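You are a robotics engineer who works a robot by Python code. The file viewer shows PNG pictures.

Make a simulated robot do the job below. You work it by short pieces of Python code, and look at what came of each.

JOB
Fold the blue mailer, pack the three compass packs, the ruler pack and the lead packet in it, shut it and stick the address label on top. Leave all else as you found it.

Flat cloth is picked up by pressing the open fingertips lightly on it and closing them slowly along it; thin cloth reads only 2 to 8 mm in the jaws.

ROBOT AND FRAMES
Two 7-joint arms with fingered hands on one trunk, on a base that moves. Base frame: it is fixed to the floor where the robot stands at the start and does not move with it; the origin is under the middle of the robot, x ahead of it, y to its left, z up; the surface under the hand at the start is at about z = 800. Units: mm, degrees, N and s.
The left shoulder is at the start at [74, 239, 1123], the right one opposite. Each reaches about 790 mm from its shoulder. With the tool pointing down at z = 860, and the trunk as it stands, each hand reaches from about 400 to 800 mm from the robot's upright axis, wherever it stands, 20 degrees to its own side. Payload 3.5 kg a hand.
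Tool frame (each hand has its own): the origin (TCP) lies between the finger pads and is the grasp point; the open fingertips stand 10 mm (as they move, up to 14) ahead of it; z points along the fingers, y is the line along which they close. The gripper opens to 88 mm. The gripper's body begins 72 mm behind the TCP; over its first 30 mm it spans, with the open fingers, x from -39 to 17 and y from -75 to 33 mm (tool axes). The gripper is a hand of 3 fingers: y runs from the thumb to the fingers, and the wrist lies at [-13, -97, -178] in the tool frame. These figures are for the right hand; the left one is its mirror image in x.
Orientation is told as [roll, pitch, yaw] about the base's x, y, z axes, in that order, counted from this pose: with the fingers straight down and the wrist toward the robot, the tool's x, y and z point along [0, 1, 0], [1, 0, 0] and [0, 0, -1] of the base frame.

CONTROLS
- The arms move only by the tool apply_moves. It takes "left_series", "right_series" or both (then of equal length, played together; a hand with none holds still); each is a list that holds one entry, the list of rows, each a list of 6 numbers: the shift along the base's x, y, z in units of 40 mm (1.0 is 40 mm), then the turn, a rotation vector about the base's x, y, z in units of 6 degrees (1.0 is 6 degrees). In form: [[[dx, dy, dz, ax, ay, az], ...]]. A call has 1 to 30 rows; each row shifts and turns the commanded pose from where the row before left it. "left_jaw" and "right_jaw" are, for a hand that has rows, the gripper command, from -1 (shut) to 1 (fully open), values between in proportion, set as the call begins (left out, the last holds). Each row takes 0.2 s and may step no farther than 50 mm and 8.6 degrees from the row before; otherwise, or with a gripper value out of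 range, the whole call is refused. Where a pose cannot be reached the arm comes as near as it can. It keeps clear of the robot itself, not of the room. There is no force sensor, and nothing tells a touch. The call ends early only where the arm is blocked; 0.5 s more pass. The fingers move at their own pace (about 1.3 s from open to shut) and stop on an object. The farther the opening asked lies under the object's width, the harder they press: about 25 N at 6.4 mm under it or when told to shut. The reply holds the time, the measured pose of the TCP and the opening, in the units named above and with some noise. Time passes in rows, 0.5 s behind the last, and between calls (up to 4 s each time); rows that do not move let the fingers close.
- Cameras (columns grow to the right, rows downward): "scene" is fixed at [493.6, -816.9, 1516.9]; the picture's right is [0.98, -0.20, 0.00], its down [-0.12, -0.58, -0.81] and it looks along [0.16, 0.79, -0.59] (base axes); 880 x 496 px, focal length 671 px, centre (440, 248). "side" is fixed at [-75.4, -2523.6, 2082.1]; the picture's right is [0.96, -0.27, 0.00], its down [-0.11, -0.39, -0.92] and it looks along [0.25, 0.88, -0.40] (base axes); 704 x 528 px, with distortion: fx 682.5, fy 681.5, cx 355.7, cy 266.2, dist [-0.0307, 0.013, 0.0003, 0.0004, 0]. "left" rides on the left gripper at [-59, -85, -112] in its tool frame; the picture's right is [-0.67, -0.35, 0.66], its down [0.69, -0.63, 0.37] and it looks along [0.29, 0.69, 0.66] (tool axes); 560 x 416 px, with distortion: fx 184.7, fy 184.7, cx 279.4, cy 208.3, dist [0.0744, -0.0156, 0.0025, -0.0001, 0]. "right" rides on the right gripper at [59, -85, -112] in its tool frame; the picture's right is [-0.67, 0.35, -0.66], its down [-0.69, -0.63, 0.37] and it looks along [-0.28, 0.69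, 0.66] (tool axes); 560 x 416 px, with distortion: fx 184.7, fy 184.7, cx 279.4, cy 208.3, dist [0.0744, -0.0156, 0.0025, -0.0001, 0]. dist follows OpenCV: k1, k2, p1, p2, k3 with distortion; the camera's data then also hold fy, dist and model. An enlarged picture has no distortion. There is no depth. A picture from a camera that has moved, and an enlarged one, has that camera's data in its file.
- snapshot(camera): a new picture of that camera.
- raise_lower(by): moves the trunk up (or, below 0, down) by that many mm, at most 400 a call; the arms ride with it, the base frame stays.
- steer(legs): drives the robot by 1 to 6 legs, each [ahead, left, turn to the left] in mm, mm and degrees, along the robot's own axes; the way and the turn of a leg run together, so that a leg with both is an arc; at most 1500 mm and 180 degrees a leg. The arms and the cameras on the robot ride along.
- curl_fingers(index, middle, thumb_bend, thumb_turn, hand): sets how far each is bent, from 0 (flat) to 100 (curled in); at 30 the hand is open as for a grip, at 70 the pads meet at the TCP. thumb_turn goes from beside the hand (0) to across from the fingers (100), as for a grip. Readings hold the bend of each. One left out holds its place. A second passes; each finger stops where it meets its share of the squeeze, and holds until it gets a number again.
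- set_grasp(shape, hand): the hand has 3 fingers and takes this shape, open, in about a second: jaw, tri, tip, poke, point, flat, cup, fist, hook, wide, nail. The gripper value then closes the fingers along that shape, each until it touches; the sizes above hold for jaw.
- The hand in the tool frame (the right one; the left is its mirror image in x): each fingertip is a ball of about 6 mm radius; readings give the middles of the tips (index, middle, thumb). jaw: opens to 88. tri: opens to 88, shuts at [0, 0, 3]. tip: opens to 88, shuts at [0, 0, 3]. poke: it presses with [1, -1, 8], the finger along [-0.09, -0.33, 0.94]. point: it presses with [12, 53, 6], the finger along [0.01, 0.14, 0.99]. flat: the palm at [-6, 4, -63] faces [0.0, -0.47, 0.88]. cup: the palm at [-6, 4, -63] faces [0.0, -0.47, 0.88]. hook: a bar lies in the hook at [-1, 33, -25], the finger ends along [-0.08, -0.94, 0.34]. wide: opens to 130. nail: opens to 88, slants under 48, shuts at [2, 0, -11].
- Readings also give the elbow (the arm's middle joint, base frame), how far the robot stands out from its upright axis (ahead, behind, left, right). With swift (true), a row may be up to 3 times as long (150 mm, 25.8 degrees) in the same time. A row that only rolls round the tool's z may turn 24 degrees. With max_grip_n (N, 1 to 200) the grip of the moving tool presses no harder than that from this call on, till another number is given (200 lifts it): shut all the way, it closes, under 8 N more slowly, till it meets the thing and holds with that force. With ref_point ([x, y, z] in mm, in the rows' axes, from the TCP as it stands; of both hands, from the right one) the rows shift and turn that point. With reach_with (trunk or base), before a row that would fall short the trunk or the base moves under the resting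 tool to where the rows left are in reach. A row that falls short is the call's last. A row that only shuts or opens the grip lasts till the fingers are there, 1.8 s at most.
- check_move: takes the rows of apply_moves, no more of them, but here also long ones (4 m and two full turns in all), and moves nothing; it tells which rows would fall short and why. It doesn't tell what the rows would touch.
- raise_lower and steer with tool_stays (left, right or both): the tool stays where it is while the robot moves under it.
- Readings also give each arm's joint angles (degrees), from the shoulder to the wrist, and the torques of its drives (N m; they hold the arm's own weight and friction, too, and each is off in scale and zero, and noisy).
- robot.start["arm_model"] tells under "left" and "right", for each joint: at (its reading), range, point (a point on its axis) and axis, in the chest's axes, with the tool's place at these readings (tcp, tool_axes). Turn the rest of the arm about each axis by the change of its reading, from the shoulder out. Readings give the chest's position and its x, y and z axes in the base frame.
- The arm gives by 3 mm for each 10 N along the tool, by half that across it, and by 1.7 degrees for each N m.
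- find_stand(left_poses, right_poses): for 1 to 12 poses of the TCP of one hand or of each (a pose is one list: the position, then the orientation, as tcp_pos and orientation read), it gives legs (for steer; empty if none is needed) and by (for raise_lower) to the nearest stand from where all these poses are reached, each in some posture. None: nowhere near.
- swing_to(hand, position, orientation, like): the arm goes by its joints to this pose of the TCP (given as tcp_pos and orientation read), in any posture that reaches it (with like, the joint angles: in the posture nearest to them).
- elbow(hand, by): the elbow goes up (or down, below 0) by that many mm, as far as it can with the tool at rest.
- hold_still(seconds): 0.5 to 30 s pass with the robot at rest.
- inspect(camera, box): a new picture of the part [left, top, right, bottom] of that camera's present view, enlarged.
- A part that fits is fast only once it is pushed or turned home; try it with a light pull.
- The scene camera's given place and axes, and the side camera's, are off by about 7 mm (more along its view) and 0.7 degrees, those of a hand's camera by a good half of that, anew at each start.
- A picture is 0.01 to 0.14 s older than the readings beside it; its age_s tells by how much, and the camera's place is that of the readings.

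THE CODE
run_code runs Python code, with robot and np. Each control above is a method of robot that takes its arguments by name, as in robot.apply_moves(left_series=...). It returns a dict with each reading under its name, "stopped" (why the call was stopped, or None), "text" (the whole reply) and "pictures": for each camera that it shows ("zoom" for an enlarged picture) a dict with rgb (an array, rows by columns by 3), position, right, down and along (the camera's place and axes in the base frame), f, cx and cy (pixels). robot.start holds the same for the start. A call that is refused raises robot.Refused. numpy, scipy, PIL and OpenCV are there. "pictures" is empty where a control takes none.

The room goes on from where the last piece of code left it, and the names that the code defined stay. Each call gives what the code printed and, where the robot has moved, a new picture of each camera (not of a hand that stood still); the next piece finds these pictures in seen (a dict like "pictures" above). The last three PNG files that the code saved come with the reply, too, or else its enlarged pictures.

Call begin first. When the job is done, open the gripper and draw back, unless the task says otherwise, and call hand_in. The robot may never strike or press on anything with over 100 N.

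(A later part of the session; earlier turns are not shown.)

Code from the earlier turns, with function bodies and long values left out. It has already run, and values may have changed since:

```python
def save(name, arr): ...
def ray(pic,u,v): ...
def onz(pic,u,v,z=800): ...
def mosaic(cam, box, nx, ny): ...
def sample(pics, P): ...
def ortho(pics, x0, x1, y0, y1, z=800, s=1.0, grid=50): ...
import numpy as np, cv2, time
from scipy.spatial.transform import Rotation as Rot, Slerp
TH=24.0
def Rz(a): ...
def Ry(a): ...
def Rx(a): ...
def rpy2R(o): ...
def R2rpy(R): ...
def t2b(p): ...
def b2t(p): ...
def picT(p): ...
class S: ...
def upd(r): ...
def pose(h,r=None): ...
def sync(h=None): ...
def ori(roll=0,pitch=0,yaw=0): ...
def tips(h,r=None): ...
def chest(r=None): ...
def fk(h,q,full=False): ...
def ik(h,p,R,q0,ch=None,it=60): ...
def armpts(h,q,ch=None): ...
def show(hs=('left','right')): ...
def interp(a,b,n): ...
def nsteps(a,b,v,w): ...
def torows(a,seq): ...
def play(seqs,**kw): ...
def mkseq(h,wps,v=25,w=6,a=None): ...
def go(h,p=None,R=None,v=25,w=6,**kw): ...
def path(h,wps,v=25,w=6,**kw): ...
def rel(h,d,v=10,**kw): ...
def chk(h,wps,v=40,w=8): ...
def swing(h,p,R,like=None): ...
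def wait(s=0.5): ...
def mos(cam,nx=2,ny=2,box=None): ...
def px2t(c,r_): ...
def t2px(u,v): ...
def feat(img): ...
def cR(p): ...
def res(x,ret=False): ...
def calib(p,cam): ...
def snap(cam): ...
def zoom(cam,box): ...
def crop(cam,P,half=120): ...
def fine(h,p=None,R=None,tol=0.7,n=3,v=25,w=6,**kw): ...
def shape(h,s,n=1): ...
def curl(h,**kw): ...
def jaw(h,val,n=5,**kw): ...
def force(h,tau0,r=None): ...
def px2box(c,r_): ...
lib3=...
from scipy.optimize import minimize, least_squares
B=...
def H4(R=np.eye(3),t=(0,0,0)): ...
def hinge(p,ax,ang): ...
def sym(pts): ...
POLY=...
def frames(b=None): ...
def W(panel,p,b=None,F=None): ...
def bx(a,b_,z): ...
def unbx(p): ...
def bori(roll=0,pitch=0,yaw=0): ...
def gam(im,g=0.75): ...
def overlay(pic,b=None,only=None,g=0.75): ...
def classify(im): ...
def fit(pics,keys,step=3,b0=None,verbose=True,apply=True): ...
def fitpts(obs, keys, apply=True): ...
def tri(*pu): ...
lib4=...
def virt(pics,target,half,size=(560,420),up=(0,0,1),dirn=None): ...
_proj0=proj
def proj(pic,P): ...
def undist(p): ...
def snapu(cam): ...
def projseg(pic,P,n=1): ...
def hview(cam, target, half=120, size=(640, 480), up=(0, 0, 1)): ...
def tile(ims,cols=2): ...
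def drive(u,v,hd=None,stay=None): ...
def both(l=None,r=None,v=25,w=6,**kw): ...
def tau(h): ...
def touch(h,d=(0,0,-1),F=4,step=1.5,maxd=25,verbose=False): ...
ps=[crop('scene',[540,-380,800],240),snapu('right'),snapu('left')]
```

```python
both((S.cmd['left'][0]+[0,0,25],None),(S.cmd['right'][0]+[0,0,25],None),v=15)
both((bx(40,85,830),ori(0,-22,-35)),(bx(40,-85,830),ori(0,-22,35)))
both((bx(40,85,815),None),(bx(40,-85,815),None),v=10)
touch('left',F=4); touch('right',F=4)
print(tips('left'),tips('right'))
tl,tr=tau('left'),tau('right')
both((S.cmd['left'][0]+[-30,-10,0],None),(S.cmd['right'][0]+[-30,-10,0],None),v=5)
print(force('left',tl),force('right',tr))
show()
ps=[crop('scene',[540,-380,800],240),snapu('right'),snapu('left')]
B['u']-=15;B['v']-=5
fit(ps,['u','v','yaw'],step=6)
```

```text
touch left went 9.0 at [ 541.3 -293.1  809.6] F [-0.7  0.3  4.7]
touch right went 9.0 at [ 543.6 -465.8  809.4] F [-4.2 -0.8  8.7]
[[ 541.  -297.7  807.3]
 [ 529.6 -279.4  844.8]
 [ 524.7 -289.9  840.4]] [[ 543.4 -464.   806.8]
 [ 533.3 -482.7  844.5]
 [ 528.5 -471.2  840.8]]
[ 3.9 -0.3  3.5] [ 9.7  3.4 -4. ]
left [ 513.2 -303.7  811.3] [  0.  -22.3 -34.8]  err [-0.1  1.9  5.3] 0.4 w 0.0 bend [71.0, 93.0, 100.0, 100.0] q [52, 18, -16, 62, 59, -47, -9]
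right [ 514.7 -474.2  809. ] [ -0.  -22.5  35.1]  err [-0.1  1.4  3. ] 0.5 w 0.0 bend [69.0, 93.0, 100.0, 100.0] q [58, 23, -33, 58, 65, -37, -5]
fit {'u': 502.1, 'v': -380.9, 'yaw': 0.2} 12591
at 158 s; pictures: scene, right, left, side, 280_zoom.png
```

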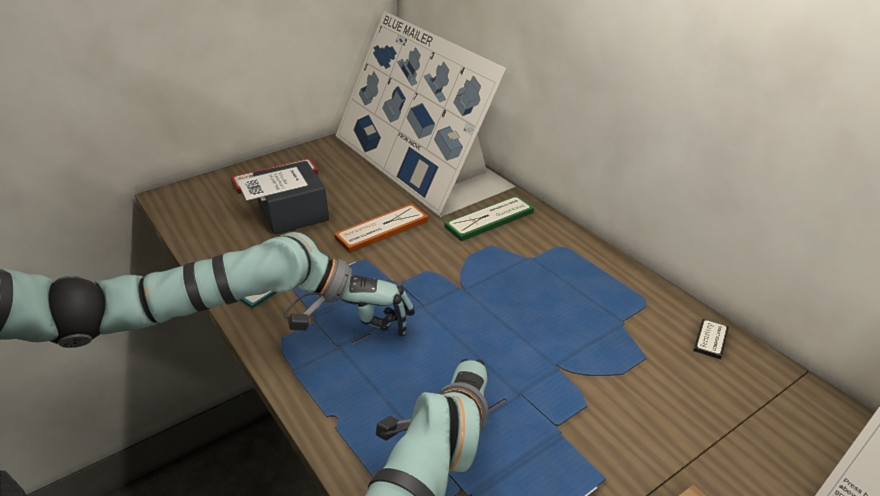

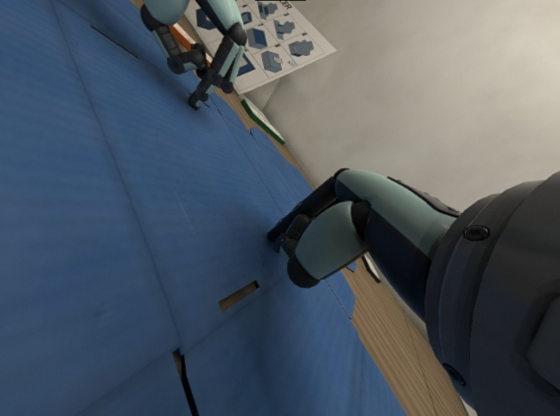

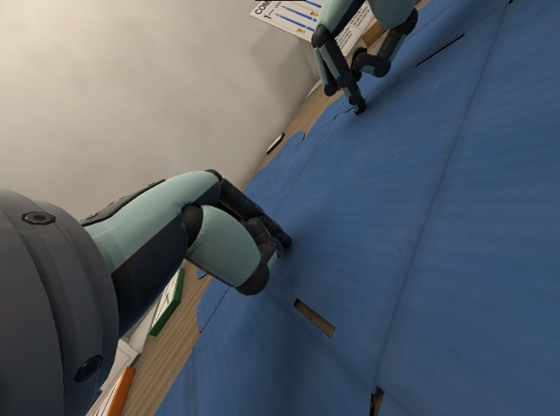

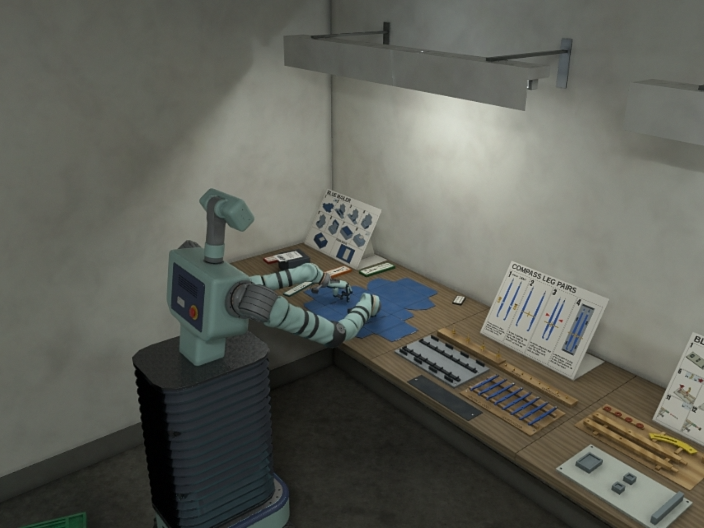

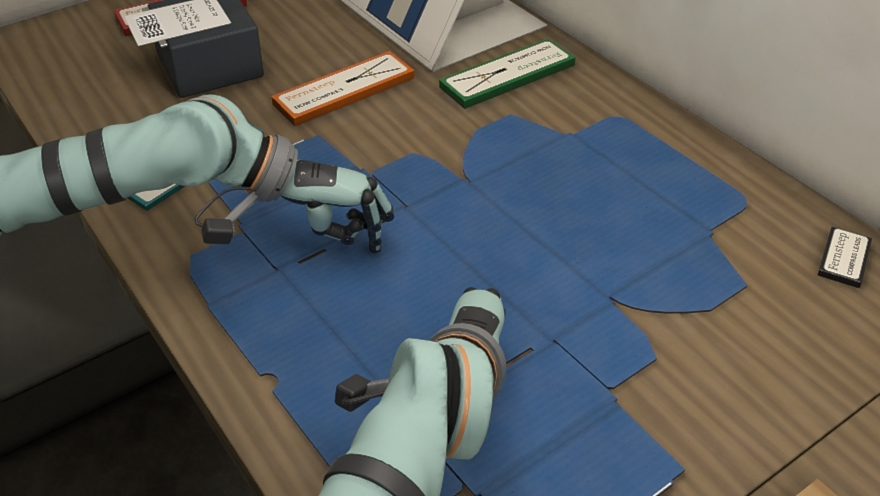

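```python
both((S.cmd['left'][0]+[0,0,40],None),(S.cmd['right'][0]+[0,0,40],None),v=15)
drive(-130,-395,-1)
def tipto(h,P,R=None,k=0,off=None):
    R=S.cmd[h][1] if R is None else R
    off=np.array(S.r[h+'_fingertips'][k]) if off is None else np.array(off,float)
    return np.array(P,float)-R@off,R
both(tipto('left',bx(105,205,850),ori(0,-5,-15)),tipto('right',bx(92,-250,850),ori(0,-5,15)))
fine('left',*tipto('left',bx(105,203,812)),v=15)
touch('left',F=1.5,step=1.2); rel('left',[0,0,0.8]); print(tips('left')[0])
rel('left',[0,-36,0],v=4); print(tips('left')[0])
rel('left',[0,8,30])
ps=[crop('scene',[540,-380,800],240),snapu('right'),snapu('left')]
B['v']-=22
fit(ps,['u','v','yaw'],step=6); show()
```

```text
robot [-129.8 -399.5] -1.3
touch left went 8.4 at [ 606.5 -175.4  808.3] F [-0.3 -0.   2.8]
[ 605.4 -178.2  804.8]
[ 607.7 -212.6  806.6]
fit {'u': 500.3, 'v': -400.2, 'yaw': -0.4} 5902
left [ 607.3 -203.2  838.1] [  0.   -5.  -15.2]  err [-0.2 -0.2 -1. ] 0.2 w 0.0 bend [71.0, 93.0, 100.0, 100.0] q [64, 24, -14, 49, 52, -67, 16]
right [ 593.6 -631.6  850.8] [ 0.2 -5.  15.2]  err [-2.7  1.2 -1.6] 0.3 w 0.0 bend [71.0, 93.0, 100.0, 100.0] q [66, 33, -30, 52, 66, -63, 19]
at 174 s; pictures: scene, right, left, side, 301_zoom.png
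```

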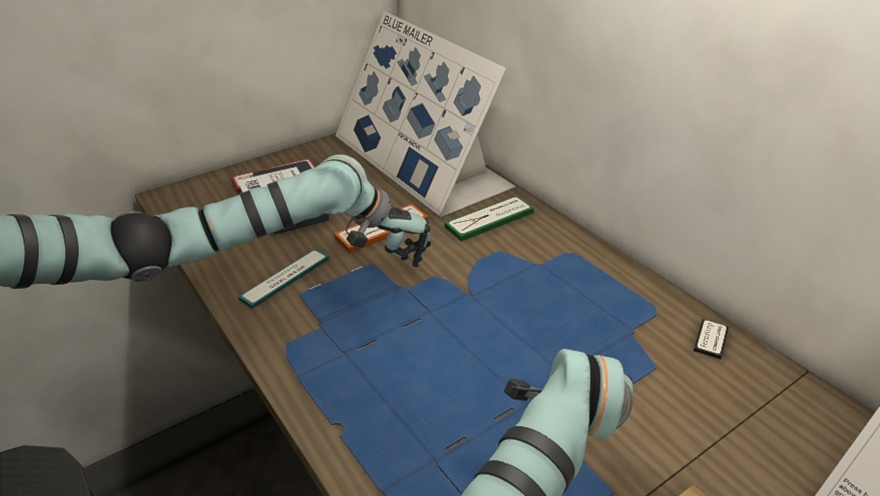

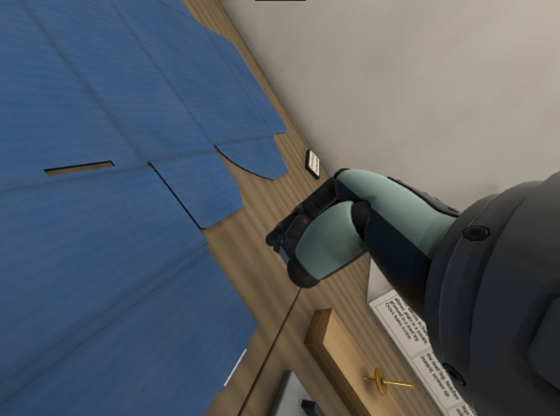

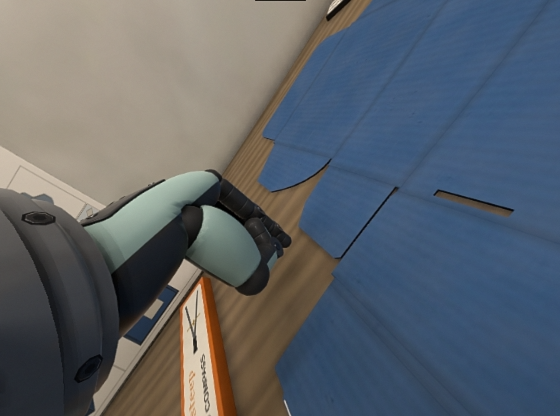

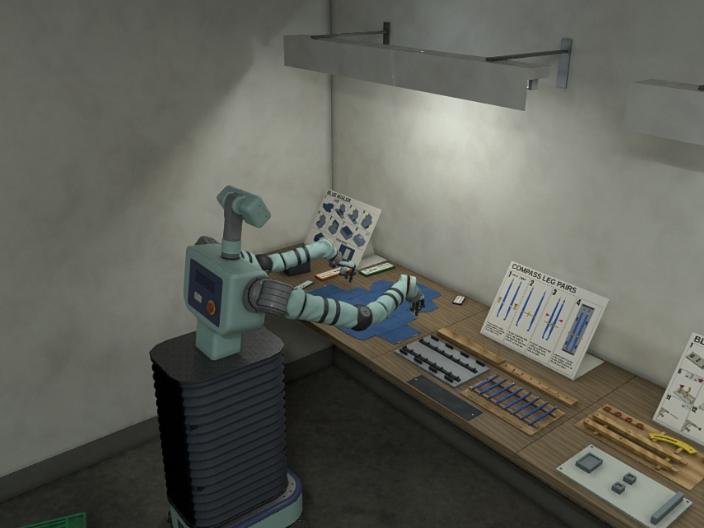

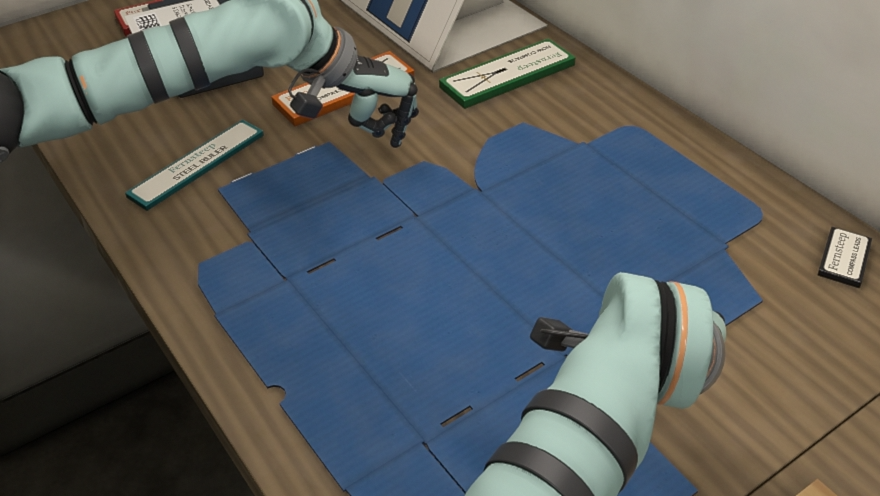

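```python
both(tipto('left',bx(88,228,830)),tipto('right',bx(88,-228,830)))
for h,s in(('left',1),('right',-1)):
    fine(h,*tipto(h,bx(88,s*228,811)),v=15)
    touch(h,F=1.5,step=1.2); rel(h,[0,0,0.8]); print(tips(h)[0])
both((S.cmd['left'][0]+[-123,2,0],None),(S.cmd['right'][0]+[-120,2,0],None),v=5)
print(tips('left')[0],tips('right')[0])
both((S.cmd['left'][0]+[8,0,40],None),(S.cmd['right'][0]+[8,0,40],None),v=15)
ps=[crop('scene',[480,-380,800],240),snapu('right'),snapu('left')]
B['u']-=110
fit(ps,['u','v','yaw'],step=6); show()
save('a.png',overlay(ps[0]))
```

```text
touch left went 6.0 at [ 588.  -171.5  808.1] F [-1.3  1.6  4.2]
[ 587.8 -173.   804.7]
touch right went 4.8 at [ 587.9 -631.4  807.5] F [-1.8 -0.2  3.6]
[ 588.4 -629.2  805.8]
[ 463.2 -171.1  807.5] [ 469.4 -627.8  806.9]
fit {'u': 393.8, 'v': -399.4, 'yaw': -0.3} 5123
left [ 475.  -167.6  847.9] [ -0.1  -5.  -15.2]  err [ 2.1  1.4 -0.3] 0.2 w 0.0 bend [71.0, 93.0, 100.0, 100.0] q [38, 33, -9, 97, 59, -89, 36]
right [ 477.3 -629.9  847.7] [ 0.2 -5.  15.2]  err [ 1.2 -0.8 -1.7] 0.3 w 0.0 bend [71.0, 93.0, 100.0, 100.0] q [45, 44, -27, 94, 63, -77, 43]
at 194 s; pictures: scene, right, left, side, a.png
```

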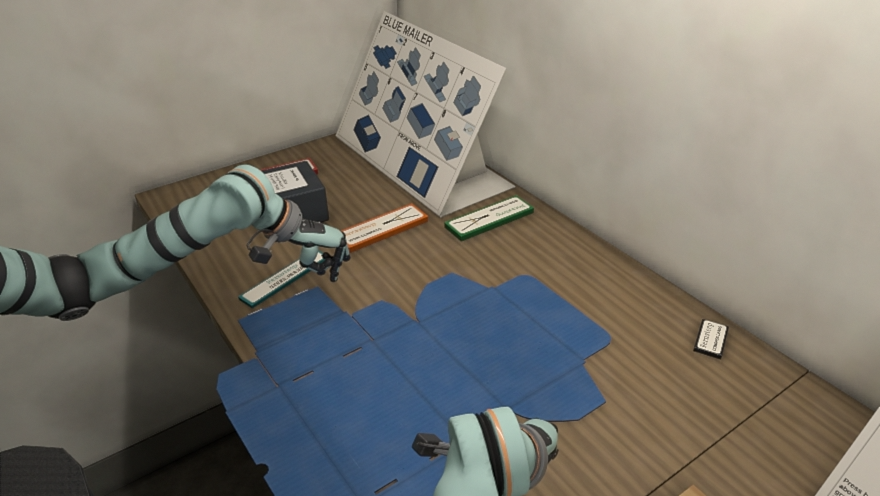

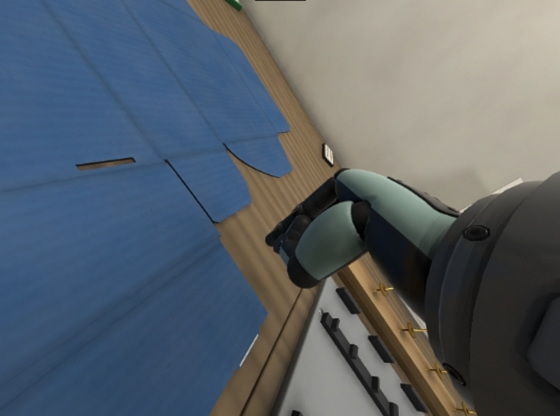

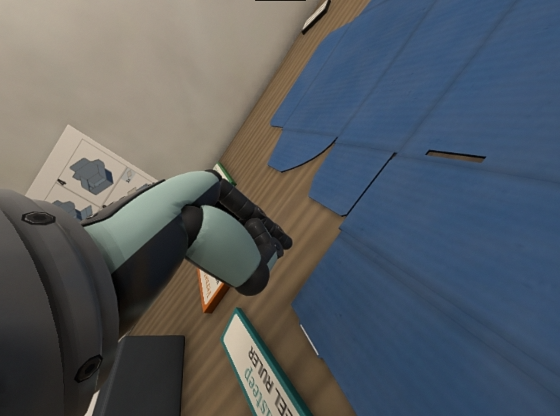

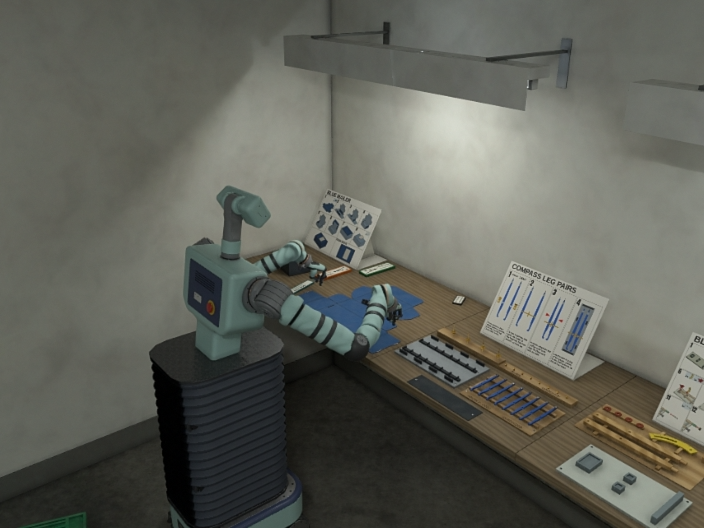

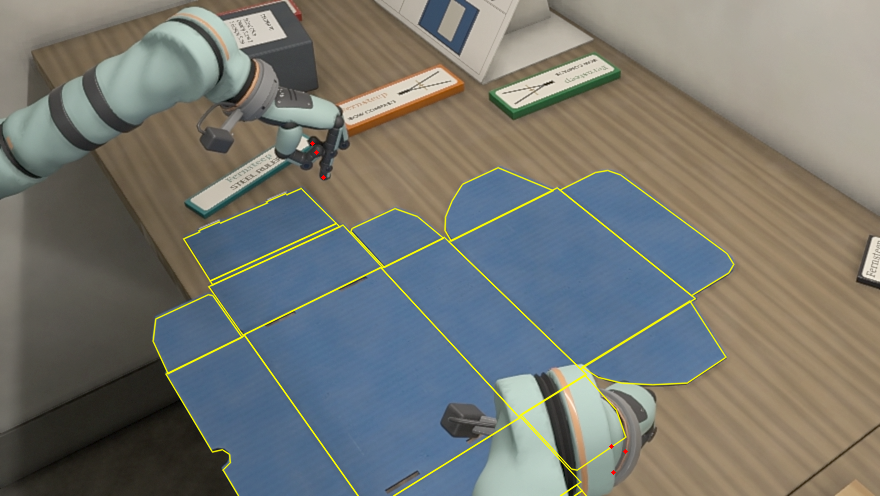

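```python
drive(-230,-400,-1)
go('left',*tipto('left',bx(-15,55,850),ori(0,-8,-60)))
fine('left',*tipto('left',bx(-15,55,816)),v=15); touch('left',F=7)
go('right',[300,-520,920],ori(0,-25,0))
shape('right','nail',1); jaw('right',0.0,7); curl('right',index=10,middle=10); wait(1); print(S.r['right_fingertips'])
def Wb(panel,p,**ch):
    b=dict(B); b.update(ch); return W(panel,p,b)
Rr=bori(0,-25,0)
go('right',*tipto('right',bx(-175,-60,850),Rr,k=2))
fine('right',*tipto('right',bx(-172,-60,789),Rr,k=2),v=15)
fine('right',*tipto('right',bx(-146,-60,789),Rr,k=2),v=8)
print(tips('right'))
t0=tau('right')
for ang in (5,10,20,30,40,50):
    go('right',*tipto('right',Wb('f',[-146,-60,-7.6],f=ang),Rr,k=2),v=6); print(ang,force('right',t0))
B['f']=50
ps=[crop('scene',bx(-60,0,830),170),hview('right',bx(-100,0,830),110),hview('left',bx(-100,0,830),110)]
save('a.png',overlay(ps[0])); save('b.png',tile([overlay(p) for p in ps[1:]]))
```

```text
robot [-231.2 -398.4] -1.0
touch left went 10.5 at [ 380.9 -345.3  810.5] F [ 1.7 -1.4 11.4]
[[8.2, 67.9, -7.8], [-9.3, 53.0, -2.3], [0.5, -28.3, -10.5]]
[[ 341.4 -452.   831.8]
 [ 349.6 -468.3  829.7]
 [ 250.2 -458.6  788.7]]
5 [ 0.  -0.2 -0.9]
10 [ 0.2 -0.3 -1.9]
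20 [-0.1 -0.3 -3.2]
30 [ 0.6 -1.3 -3.8]
40 [-2.  -2.2 -3.1]
50 [-2.3 -1.1 -3.3]
at 228 s; pictures: scene, right, left, side, a.png, b.png
```

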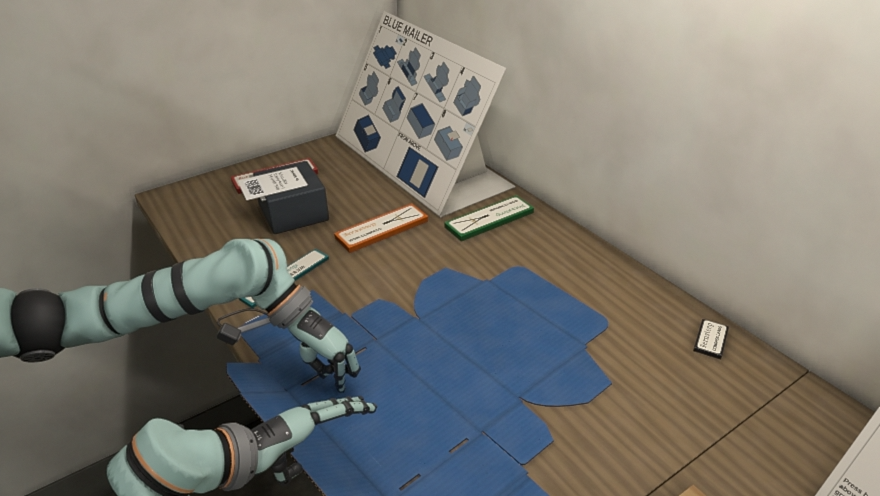

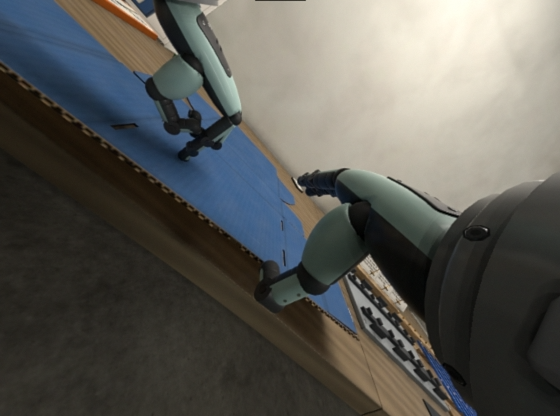

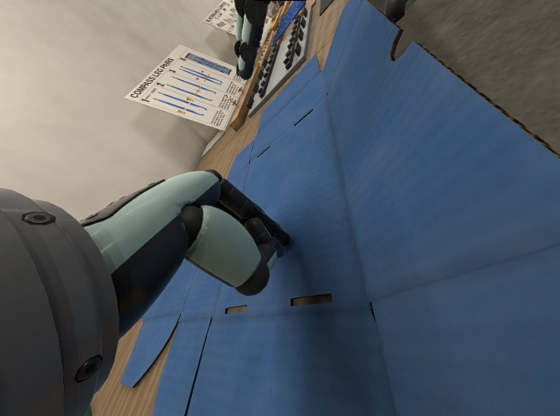

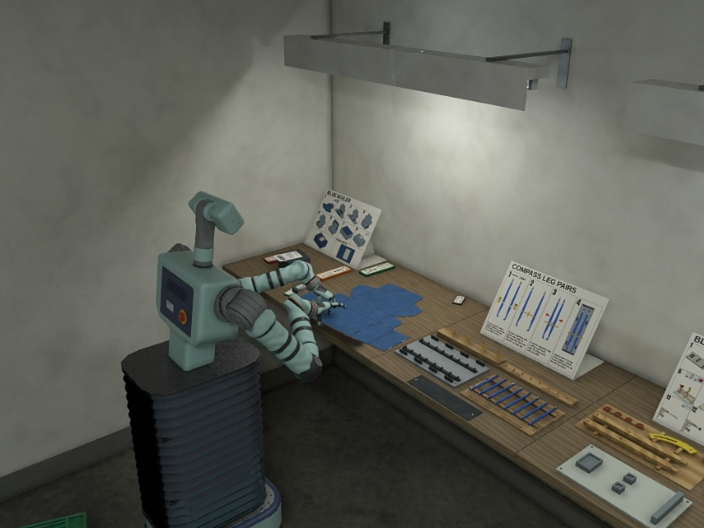

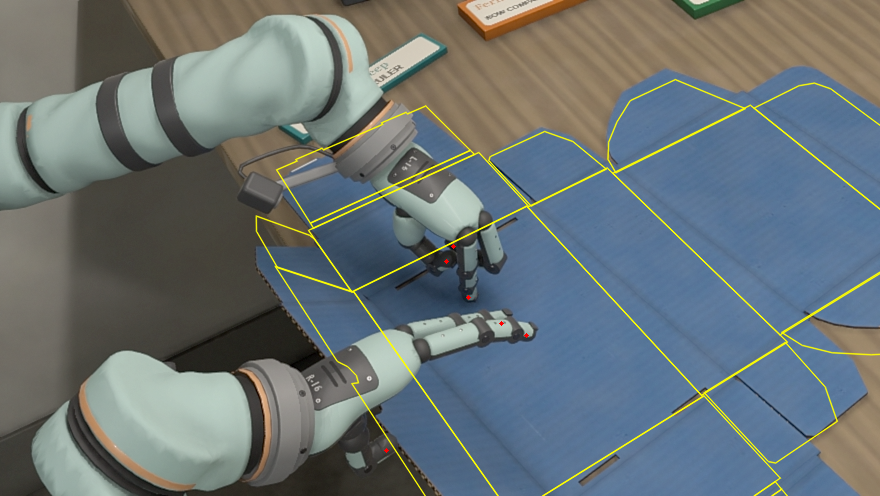

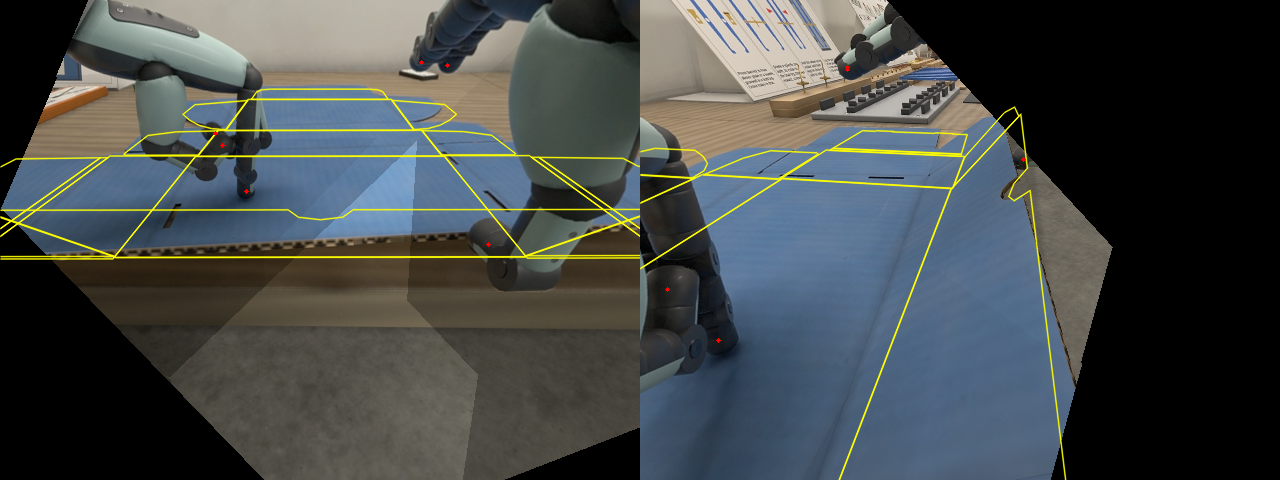

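```python
ps=[crop('scene',bx(80,0,800),230),snapu('right'),snapu('left')]
B.update(f=33,yaw=4,u=408)
fit(ps,['u','v','yaw','f'],step=4); show()
save('a.png',overlay(ps[0])); save('b.png',tile([overlay(p) for p in ps[1:]]))
print(unbx(tips('right')[2]),unbx(tips('left')[0]))
```

```text
fit {'u': 408.6, 'v': -408.2, 'yaw': 5.1, 'f': 35.7} 5808
left [ 380.5 -344.   812.3] [ -0.1  -8.6 -60.1]  err [0.7 0.8 6.7] 0.6 w 0.0 bend [69.0, 93.0, 100.0, 100.0] q [51, 20, -19, 72, 79, -78, -13]
right [ 297.5 -458.3  852.8] [ -0.1 -25.1  -0. ]  err [-1.3  0.4 -1.4] 0.3 w 88.2 bend [9.0, 10.0, 38.0, 100.0] q [39, 22, -45, 114, 15, -98, 88]
[-147.5  -37.7  848.2] [-21.5  63.  809.6]
at 228 s; pictures: a.png, b.png
```

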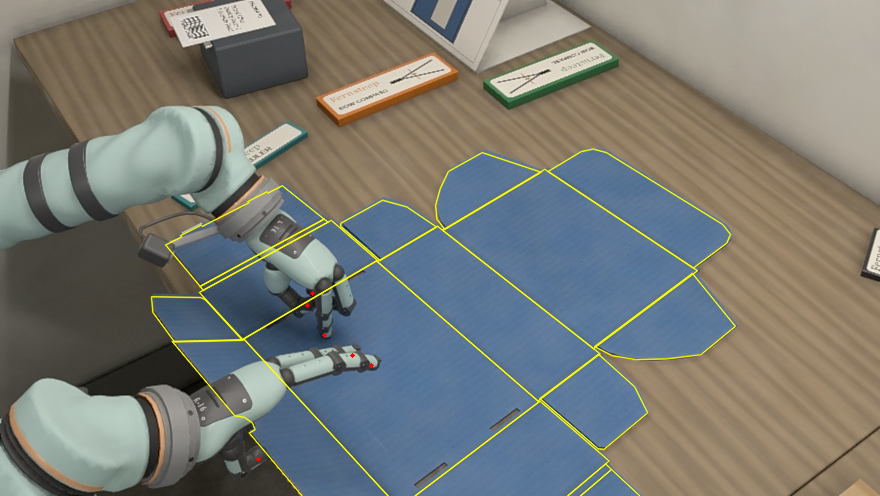

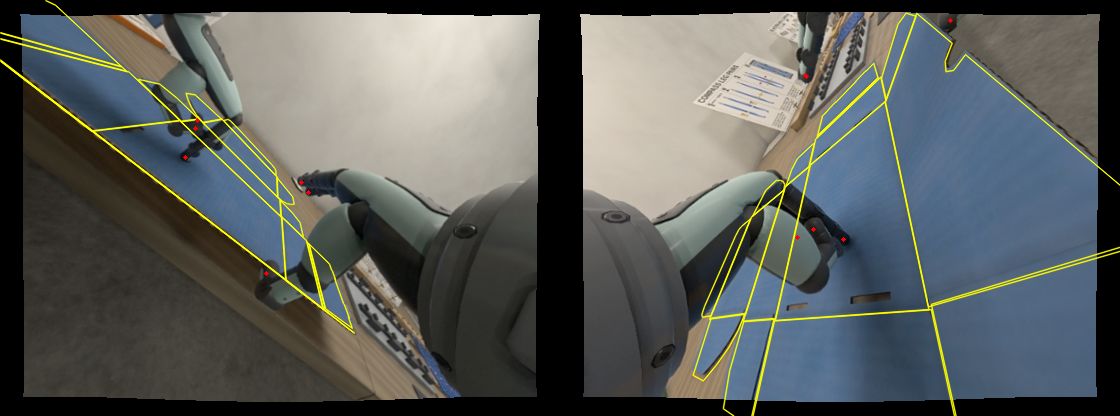

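```python
path('right',[(S.cmd['right'][0]+[-10,0,-20],None),(S.cmd['right'][0]+[-28,0,-35],None)],v=6)
wait(1)
ps=[crop('scene',bx(30,0,800),200),snapu('right'),snapu('left')]
B.update(f=20)
fit(ps,['u','v','yaw','f'],step=4); show()
save('b.png',tile([overlay(p) for p in ps[1:]]))
```

```text
fit {'u': 408.9, 'v': -407.6, 'yaw': 5.1, 'f': 16.3} 4042
left [ 381.7 -344.1  808.5] [ -0.3  -8.4 -60.1]  err [2.  0.6 2.9] 0.5 w 0.0 bend [75.0, 93.0, 100.0, 100.0] q [51, 20, -19, 72, 79, -78, -13]
right [ 270.9 -459.2  819.9] [ -0.1 -25.    0.1]  err [ 0.  -0.5  0.7] 0.4 w 85.4 bend [9.0, 10.0, 38.0, 100.0] q [35, 23, -49, 115, 9, -97, 92]
at 231 s; pictures: scene, right, side, b.png
```

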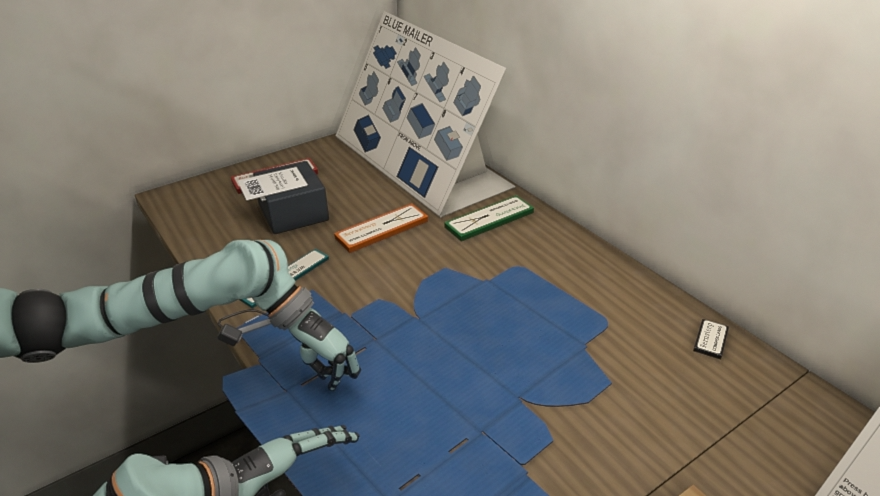

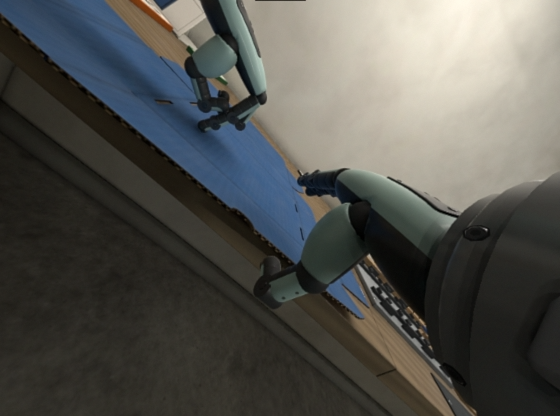

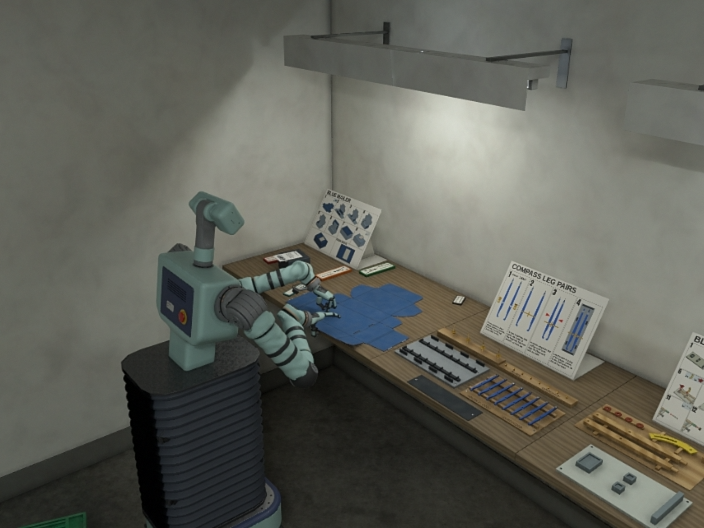

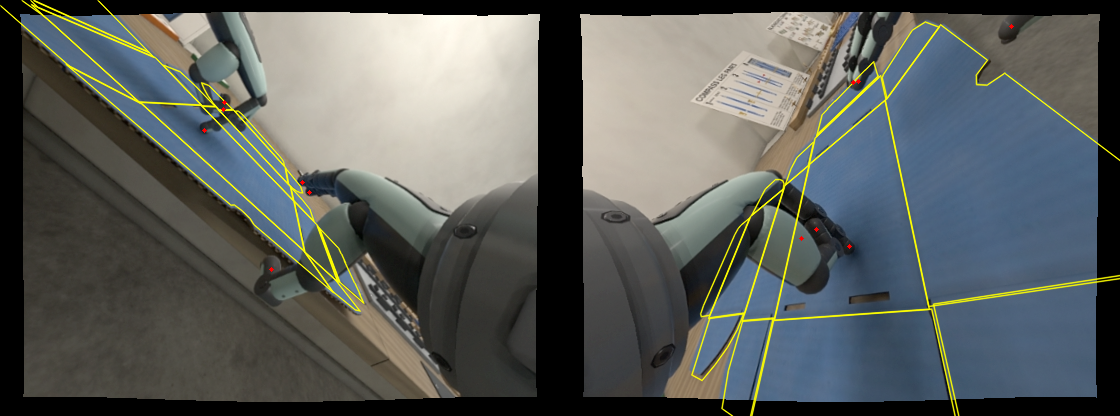

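```python
lib5=r'''
def handballs(h,p,R,ft=None):
    ft=np.array(S.r[h+'_fingertips'] if ft is None else ft,float); m=1 if h=='right' else -1; out=[]
    def cap(nm,a,b,r0,r1=None,n=None):
        a=np.array(a,float); b=np.array(b,float); r1=r0 if r1 is None else r1
        n=n or max(2,int(np.linalg.norm(b-a)/max(5,r0*0.7))+1)
        for t in np.linspace(0,1,n): out.append((nm,a+(b-a)*t,r0+(r1-r0)*t))
    M=np.array([m,1,1.])
    for k,(nm,base,L,sg) in enumerate((('idx',(10,22,-64),76,1),('mid',(-10,24,-62),82,1),('thb',(6,-27,-77),88,-1))):
        b=np.array(base)*M; t=ft[k]; d=np.linalg.norm(t-b); e=(t-b)/d
        nrm=np.array([0,e[2],-e[1]])*sg; nrm/=np.linalg.norm(nrm)+1e-9
        hh=0.42*np.sqrt(max(L*L-d*d,0)); k1=b+e*d*(0.5 if d>55 else 0.3)+nrm*hh; k2=b+e*d*(0.85 if d>55 else 1.05)+nrm*hh*0.6
        cap(nm,b,k1,8 if k<2 else 14,8 if k<2 else 10); cap(nm,k1,k2,7.5)
        out.append((nm+'T',t,6))
    for x in(-9,6): cap('palm',np.array([x,16,-66])*M,np.array([x-6,-45,-105])*M,14,20)
    wc=np.array([-13,-97,-178])*M; ax=np.array([0,0.6,0.8])
    for a in range(0,360,45):
        o=np.cos(np.radians(a))*np.array([1,0,0])+np.sin(np.radians(a))*np.array([0,0.8,-0.6])
        cap('ring',wc+ax*78+o*30,wc+ax*45+o*32,14,n=3)
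    out.append(('wrist',wc,62))
    cap('cam',np.array([62,-93,-120])*M,np.array([63,-95,-122])*M,24,n=1); cap('cam',np.array([60,-90,-120])*M,np.array([20,-65,-130])*M,9)
    return [o[0] for o in out],np.array([o[1] for o in out])@R.T+p,np.array([o[2] for o in out])
def pdist(P,k,F):
    M=F[k]; Q=(P-M[:3,3])@M[:3,:3]; pl=np.array(POLY[k],float); A=pl; Bq=np.roll(pl,-1,0); E=Bq-A
    D=Q[:,None,:2]-A[None]; t=np.clip((D*E).sum(-1)/((E*E).sum(-1)+1e-9),0,1); d2=np.linalg.norm(D-t[...,None]*E,axis=-1).min(1)
    x,y=Q[:,0:1],Q[:,1:2]
    ins=(((A[:,1]>y)!=(Bq[:,1]>y))&(x<E[:,0]*(y-A[:,1])/(E[:,1]+1e-12)+A[:,0])).sum(1)%2==1
    d2[ins]=0; return np.hypot(d2,Q[:,2])-1.6
def clear(h,p,R,b=None,ft=None,thr=8,other=None,elbow=None):
    nm,P,r=handballs(h,np.array(p,float),R,ft); F=frames(b); out={}
    if elbow is not None:
        wc=P[nm.index('wrist')]; E=np.linspace(wc,elbow,8); nm=nm+['arm']*8; P=np.vstack([P,E]); r=np.r_[r,[52]*8]
    def add(k,d):
        for n_,x in zip(nm,d):
            if x<thr: out[n_+'-'+k]=min(out.get(n_+'-'+k,99),round(float(x)))
    for k in POLY: add(k,pdist(P,k,F)-r)
    edge=292+0.019*(P[:,1]+400); add('table',np.hypot(np.maximum(edge-P[:,0],0),np.maximum(P[:,2]-800,0))-r)
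    if other is not None:
        oh='left' if h=='right' else 'right'; n2,P2,r2=handballs(oh,*other)
        add('other',(np.linalg.norm(P[:,None]-P2[None],axis=-1)-r2).min(1)-r)
    return out
def chest_at(u,v,hd,dz=0):
    cp,cRm=chest(); x,y,h=S.r['robot x, y, heading']; o=b2t([x,y,0]); Rr=Rz(hd-(h-TH))
    return Rr@(cp-o)+np.array([u,v,dz]),Rr@cRm
def reach(h,p,R,ch=None,q0=None):
    q,e=ik(h,p,R,S.r[h+'_joint angles'] if q0 is None else q0,ch); return np.round(q).astype(int).tolist(),round(float(e),1),armpts(h,q,ch)[3]
def Bw(**ch):
    b=dict(B); b.update(ch); return b
'''
exec(lib5)
def drawballs(im,pic,h):
    nm,P,r=handballs(h,*pose(h)); z=(P-pic['position'])@pic['along']
    for uv,rr,zz in zip(proj(pic,P),r,z): cv2.circle(im,(int(uv[0]),int(uv[1])),int(rr*pic['f']/zz),(255,80,80),1)
p=crop('scene',bx(-60,0,860),190); im=gam(p['rgb']).copy(); drawballs(im,p,'left'); drawballs(im,p,'right')
p2=crop('side',bx(-100,0,900),260); im2=gam(p2['rgb']).copy(); drawballs(im2,p2,'left'); drawballs(im2,p2,'right')
save('a.png',tile([im,im2]))
JAWL=[[-5.3,49.3,2.0],[8.8,49.8,3.2],[0.5,-49.7,1.3]]
for ch in [None,chest_at(-200,-400,-15)]:
    print(reach('left',bx(-8,35,811),bori(0,0,-80),ch))
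    for ang,pit in((16,-25),(60,-35),(120,-40)):
        pr=tipto('right',Wb('f',[-138,-55,-7.6],f=ang),bori(0,pit,0),k=2)
        print(ang,reach('right',*pr,ch),clear('right',*pr,Bw(f=ang),other=(bx(-8,35,811),bori(0,0,-80),JAWL)),clear('left',bx(-8,35,811),bori(0,0,-80),Bw(f=ang),JAWL))
```

```text
([67, 14, -23, 46, 87, -85, -28], 0.1, array([ 118.4, -168.9,  986.6]))
16 ([40, 30, -50, 109, 12, -83, 88], 0.1, array([   7.8, -747.5,  897.2])) {'thb-f': 0, 'thbT-f': 0} {'idxT-base': 0, 'midT-base': -1, 'thbT-base': 1, 'idxT-table': 3, 'midT-table': 2, 'thbT-table': 4}
60 ([43, 31, -50, 110, 4, -80, 91], 0.2, array([  19.5, -750.2,  907.8])) {'thbT-f': 0} {'idxT-base': 0, 'midT-base': -1, 'thbT-base': 1, 'idxT-table': 3, 'midT-table': 2, 'thbT-table': 4}
120 ([50, 29, -51, 97, -2, -70, 93], 0.1, array([  49. , -734.2,  927.5])) {'thbT-f': 0} {'idxT-base': 0, 'midT-base': -1, 'thbT-base': 1, 'thb-f': 4, 'idxT-table': 3, 'midT-table': 2, 'thbT-table': 4}
([44, 32, -16, 82, 89, -91, -9], 0.0, array([ 152. , -119.5,  928.3]))
16 ([48, 18, -59, 102, 12, -79, 85], 0.0, array([  -6.4, -739.4,  900.4])) {'thb-f': 0, 'thbT-f': 0} {'idxT-base': 0, 'midT-base': -1, 'thbT-base': 1, 'idxT-table': 3, 'midT-table': 2, 'thbT-table': 4}
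60 ([51, 19, -59, 103, 3, -76, 88], 0.0, array([   4.8, -742.4,  911.2])) {'thbT-f': 0} {'idxT-base': 0, 'midT-base': -1, 'thbT-base': 1, 'idxT-table': 3, 'midT-table': 2, 'thbT-table': 4}
120 ([58, 16, -60, 89, -3, -65, 92], 0.2, array([  34.8, -724.9,  934.7])) {'thbT-f': 0} {'idxT-base': 0, 'midT-base': -1, 'thbT-base': 1, 'thb-f': 4, 'idxT-table': 3, 'midT-table': 2, 'thbT-table': 4}
at 231 s; pictures: a.png
```

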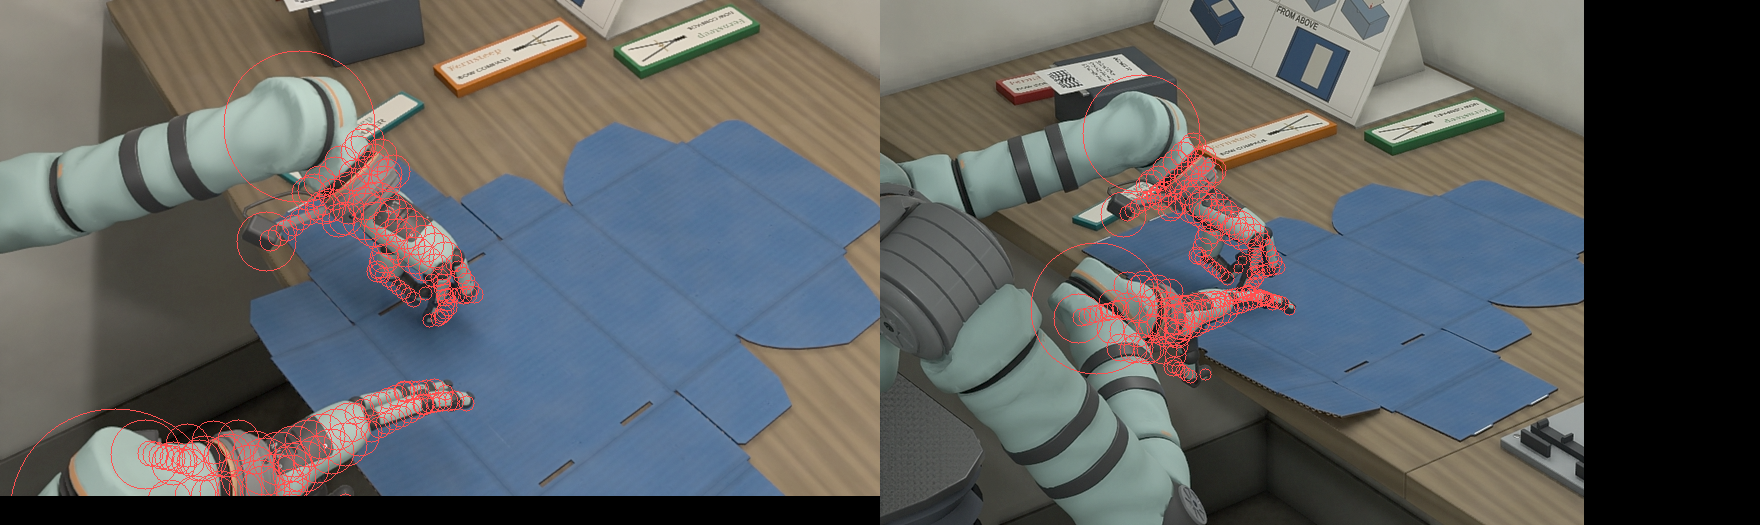

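```python
both((S.cmd['left'][0]+[0,0,70],None),(S.cmd['right'][0]+[-15,0,90],None),v=20)
drive(-205,-400,-10)
shape('left','jaw',2)
go('left',bx(-8,38,850),bori(0,0,-80))
fine('left',bx(-8,38,817),v=15); touch('left',F=14); print(tips('left'))
Rr=bori(0,-25,0)
go('right',*tipto('right',Wb('f',[-178,-55,30]),Rr,k=2))
go('right',*tipto('right',Wb('f',[-172,-55,-13]),Rr,k=2),v=15)
fine('right',*tipto('right',Wb('f',[-141,-55,-13]),Rr,k=2),v=8)
bias=S.cmd['right'][0]-pose('right')[0]
t0=tau('right')
for ang in (20,30,40,50,60):
    p,R=tipto('right',Wb('f',[-139,-55,-7.6],f=ang),bori(0,-25-(ang-20)/4,0),k=2)
    go('right',p+bias,R,v=5); print(ang,force('right',t0))
B['f']=60
ps=[crop('scene',bx(40,0,830),220),snapu('right'),snapu('left')]
fit(ps,['u','v','yaw','f'],step=3); show()
save('a.png',overlay(ps[0]))
```

```text
robot [-204.4 -405.5] -10.1
touch left went 13.5 at [ 399.2 -371.9  811.5] F [ 1.7  0.5 15.9]
[[ 406.8 -419.3  809.5]
 [ 421.7 -418.1  809.9]
 [ 385.6 -323.9  809.7]]
20 [-2.4 -1.4 -0.3]
30 [-0.3 -2.  -2.9]
40 [ 0.7 -1.4 -4.8]
50 [-1.5 -2.5 -3.9]
60 [-3.4 -1.4 -2. ]
fit {'u': 408.4, 'v': -407.2, 'yaw': 5.2, 'f': 57.3} 6645
left [ 399.6 -370.7  811.6] [  0.4  -1.3 -74.9]  err [ 1.1 -0.4  7.9] 1.4 w 77.0 bend [31.0, 30.0, 38.0, 97.0] q [50, 28, -20, 76, 89, -89, -14]
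right [ 330.8 -470.1  857.8] [  0.2 -35.1   4.9]  err [-0.9 -1.5 -0.6] 0.2 w 88.1 bend [9.0, 10.0, 38.0, 100.0] q [46, 22, -55, 106, 2, -78, 87]
at 259 s; pictures: scene, right, left, side, a.png
```

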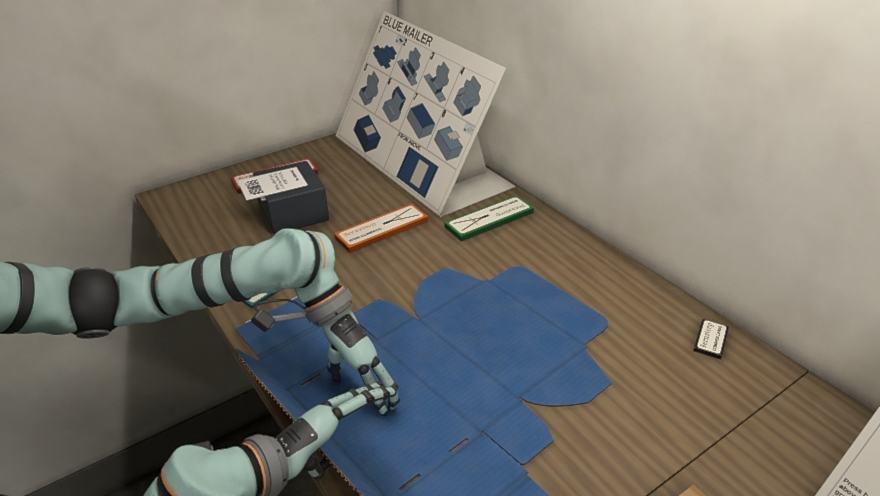

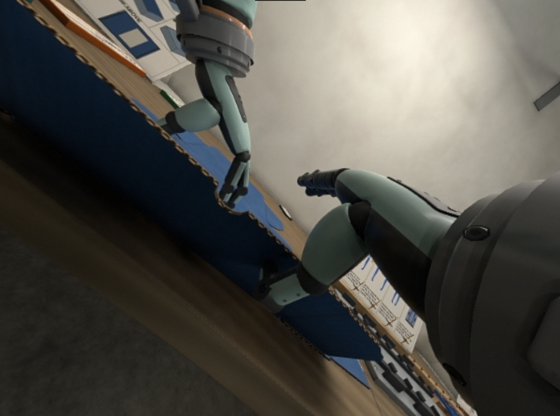

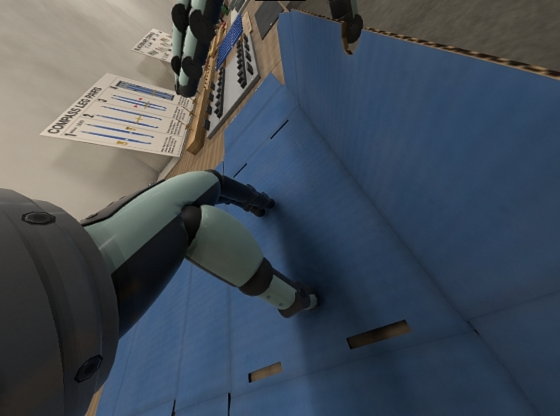

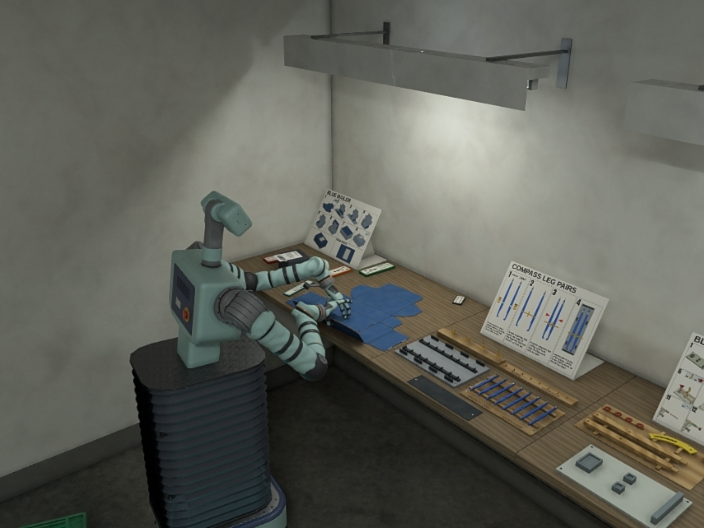

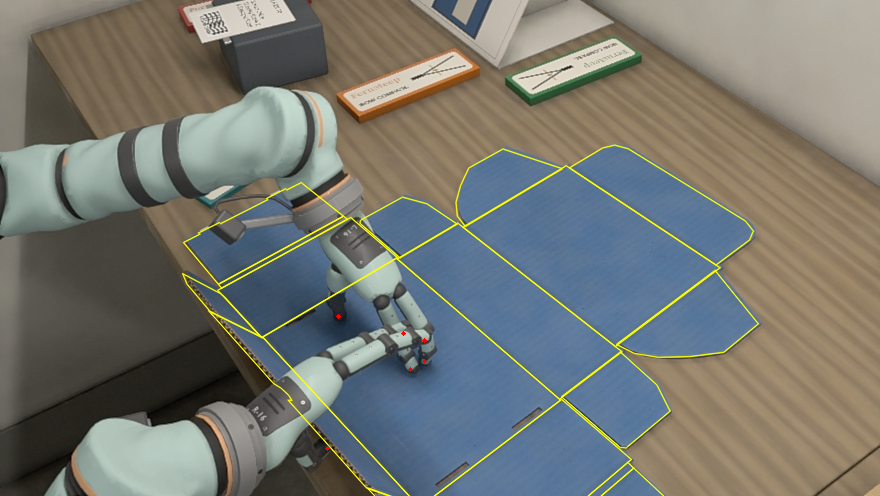

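```python
def fpush(ang):
    p,R=tipto('right',Wb('f',[-139,-55,-7.6],f=ang),bori(0,-35,0),k=2); return (p+bias,R)
for ang in (70,80,90,100,110):
    go('right',*fpush(ang),v=5); print(ang,force('right',t0))
B['f']=108
ps=[crop('scene',bx(0,0,830),200),snapu('right'),snapu('left')]
fit(ps,['u','v','yaw','f'],step=2); o1=overlay(ps[0])
path('right',[fpush(a) for a in(100,90,80,70,60)],v=6)
rel('right',[-25,0,0]); 
B['f']=85
ps=[crop('scene',bx(0,0,830),200),snapu('right'),snapu('left')]
fit(ps,['u','v','yaw','f'],step=3); show()
save('a.png',tile([o1,overlay(ps[0])])); save('b.png',tile([overlay(p) for p in ps[1:]]))
```

```text
70 [-1.6 -1.1 -3.2]
80 [-3.2 -2.2 -2.3]
90 [-5.5 -1.7 -1.5]
100 [-5.9 -2.  -0.6]
110 [-5.1 -1.3 -0.4]
fit {'u': 408.8, 'v': -407.0, 'yaw': 5.0, 'f': 108.1} 6746
fit {'u': 410.5, 'v': -406.6, 'yaw': 4.9, 'f': 81.3} 4781
left [ 399.6 -371.   811.4] [  0.4  -1.4 -74.9]  err [ 1.1 -0.8  7.7] 1.5 w 76.2 bend [31.0, 30.0, 38.0, 97.0] q [50, 28, -20, 76, 89, -89, -14]
right [ 305.8 -468.7  860.2] [  0.2 -35.    5. ]  err [-0.7 -0.8  1.8] 0.2 w 86.0 bend [9.0, 10.0, 38.0, 100.0] q [43, 22, -55, 112, 2, -82, 87]
at 274 s; pictures: scene, right, side, a.png, b.png
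```

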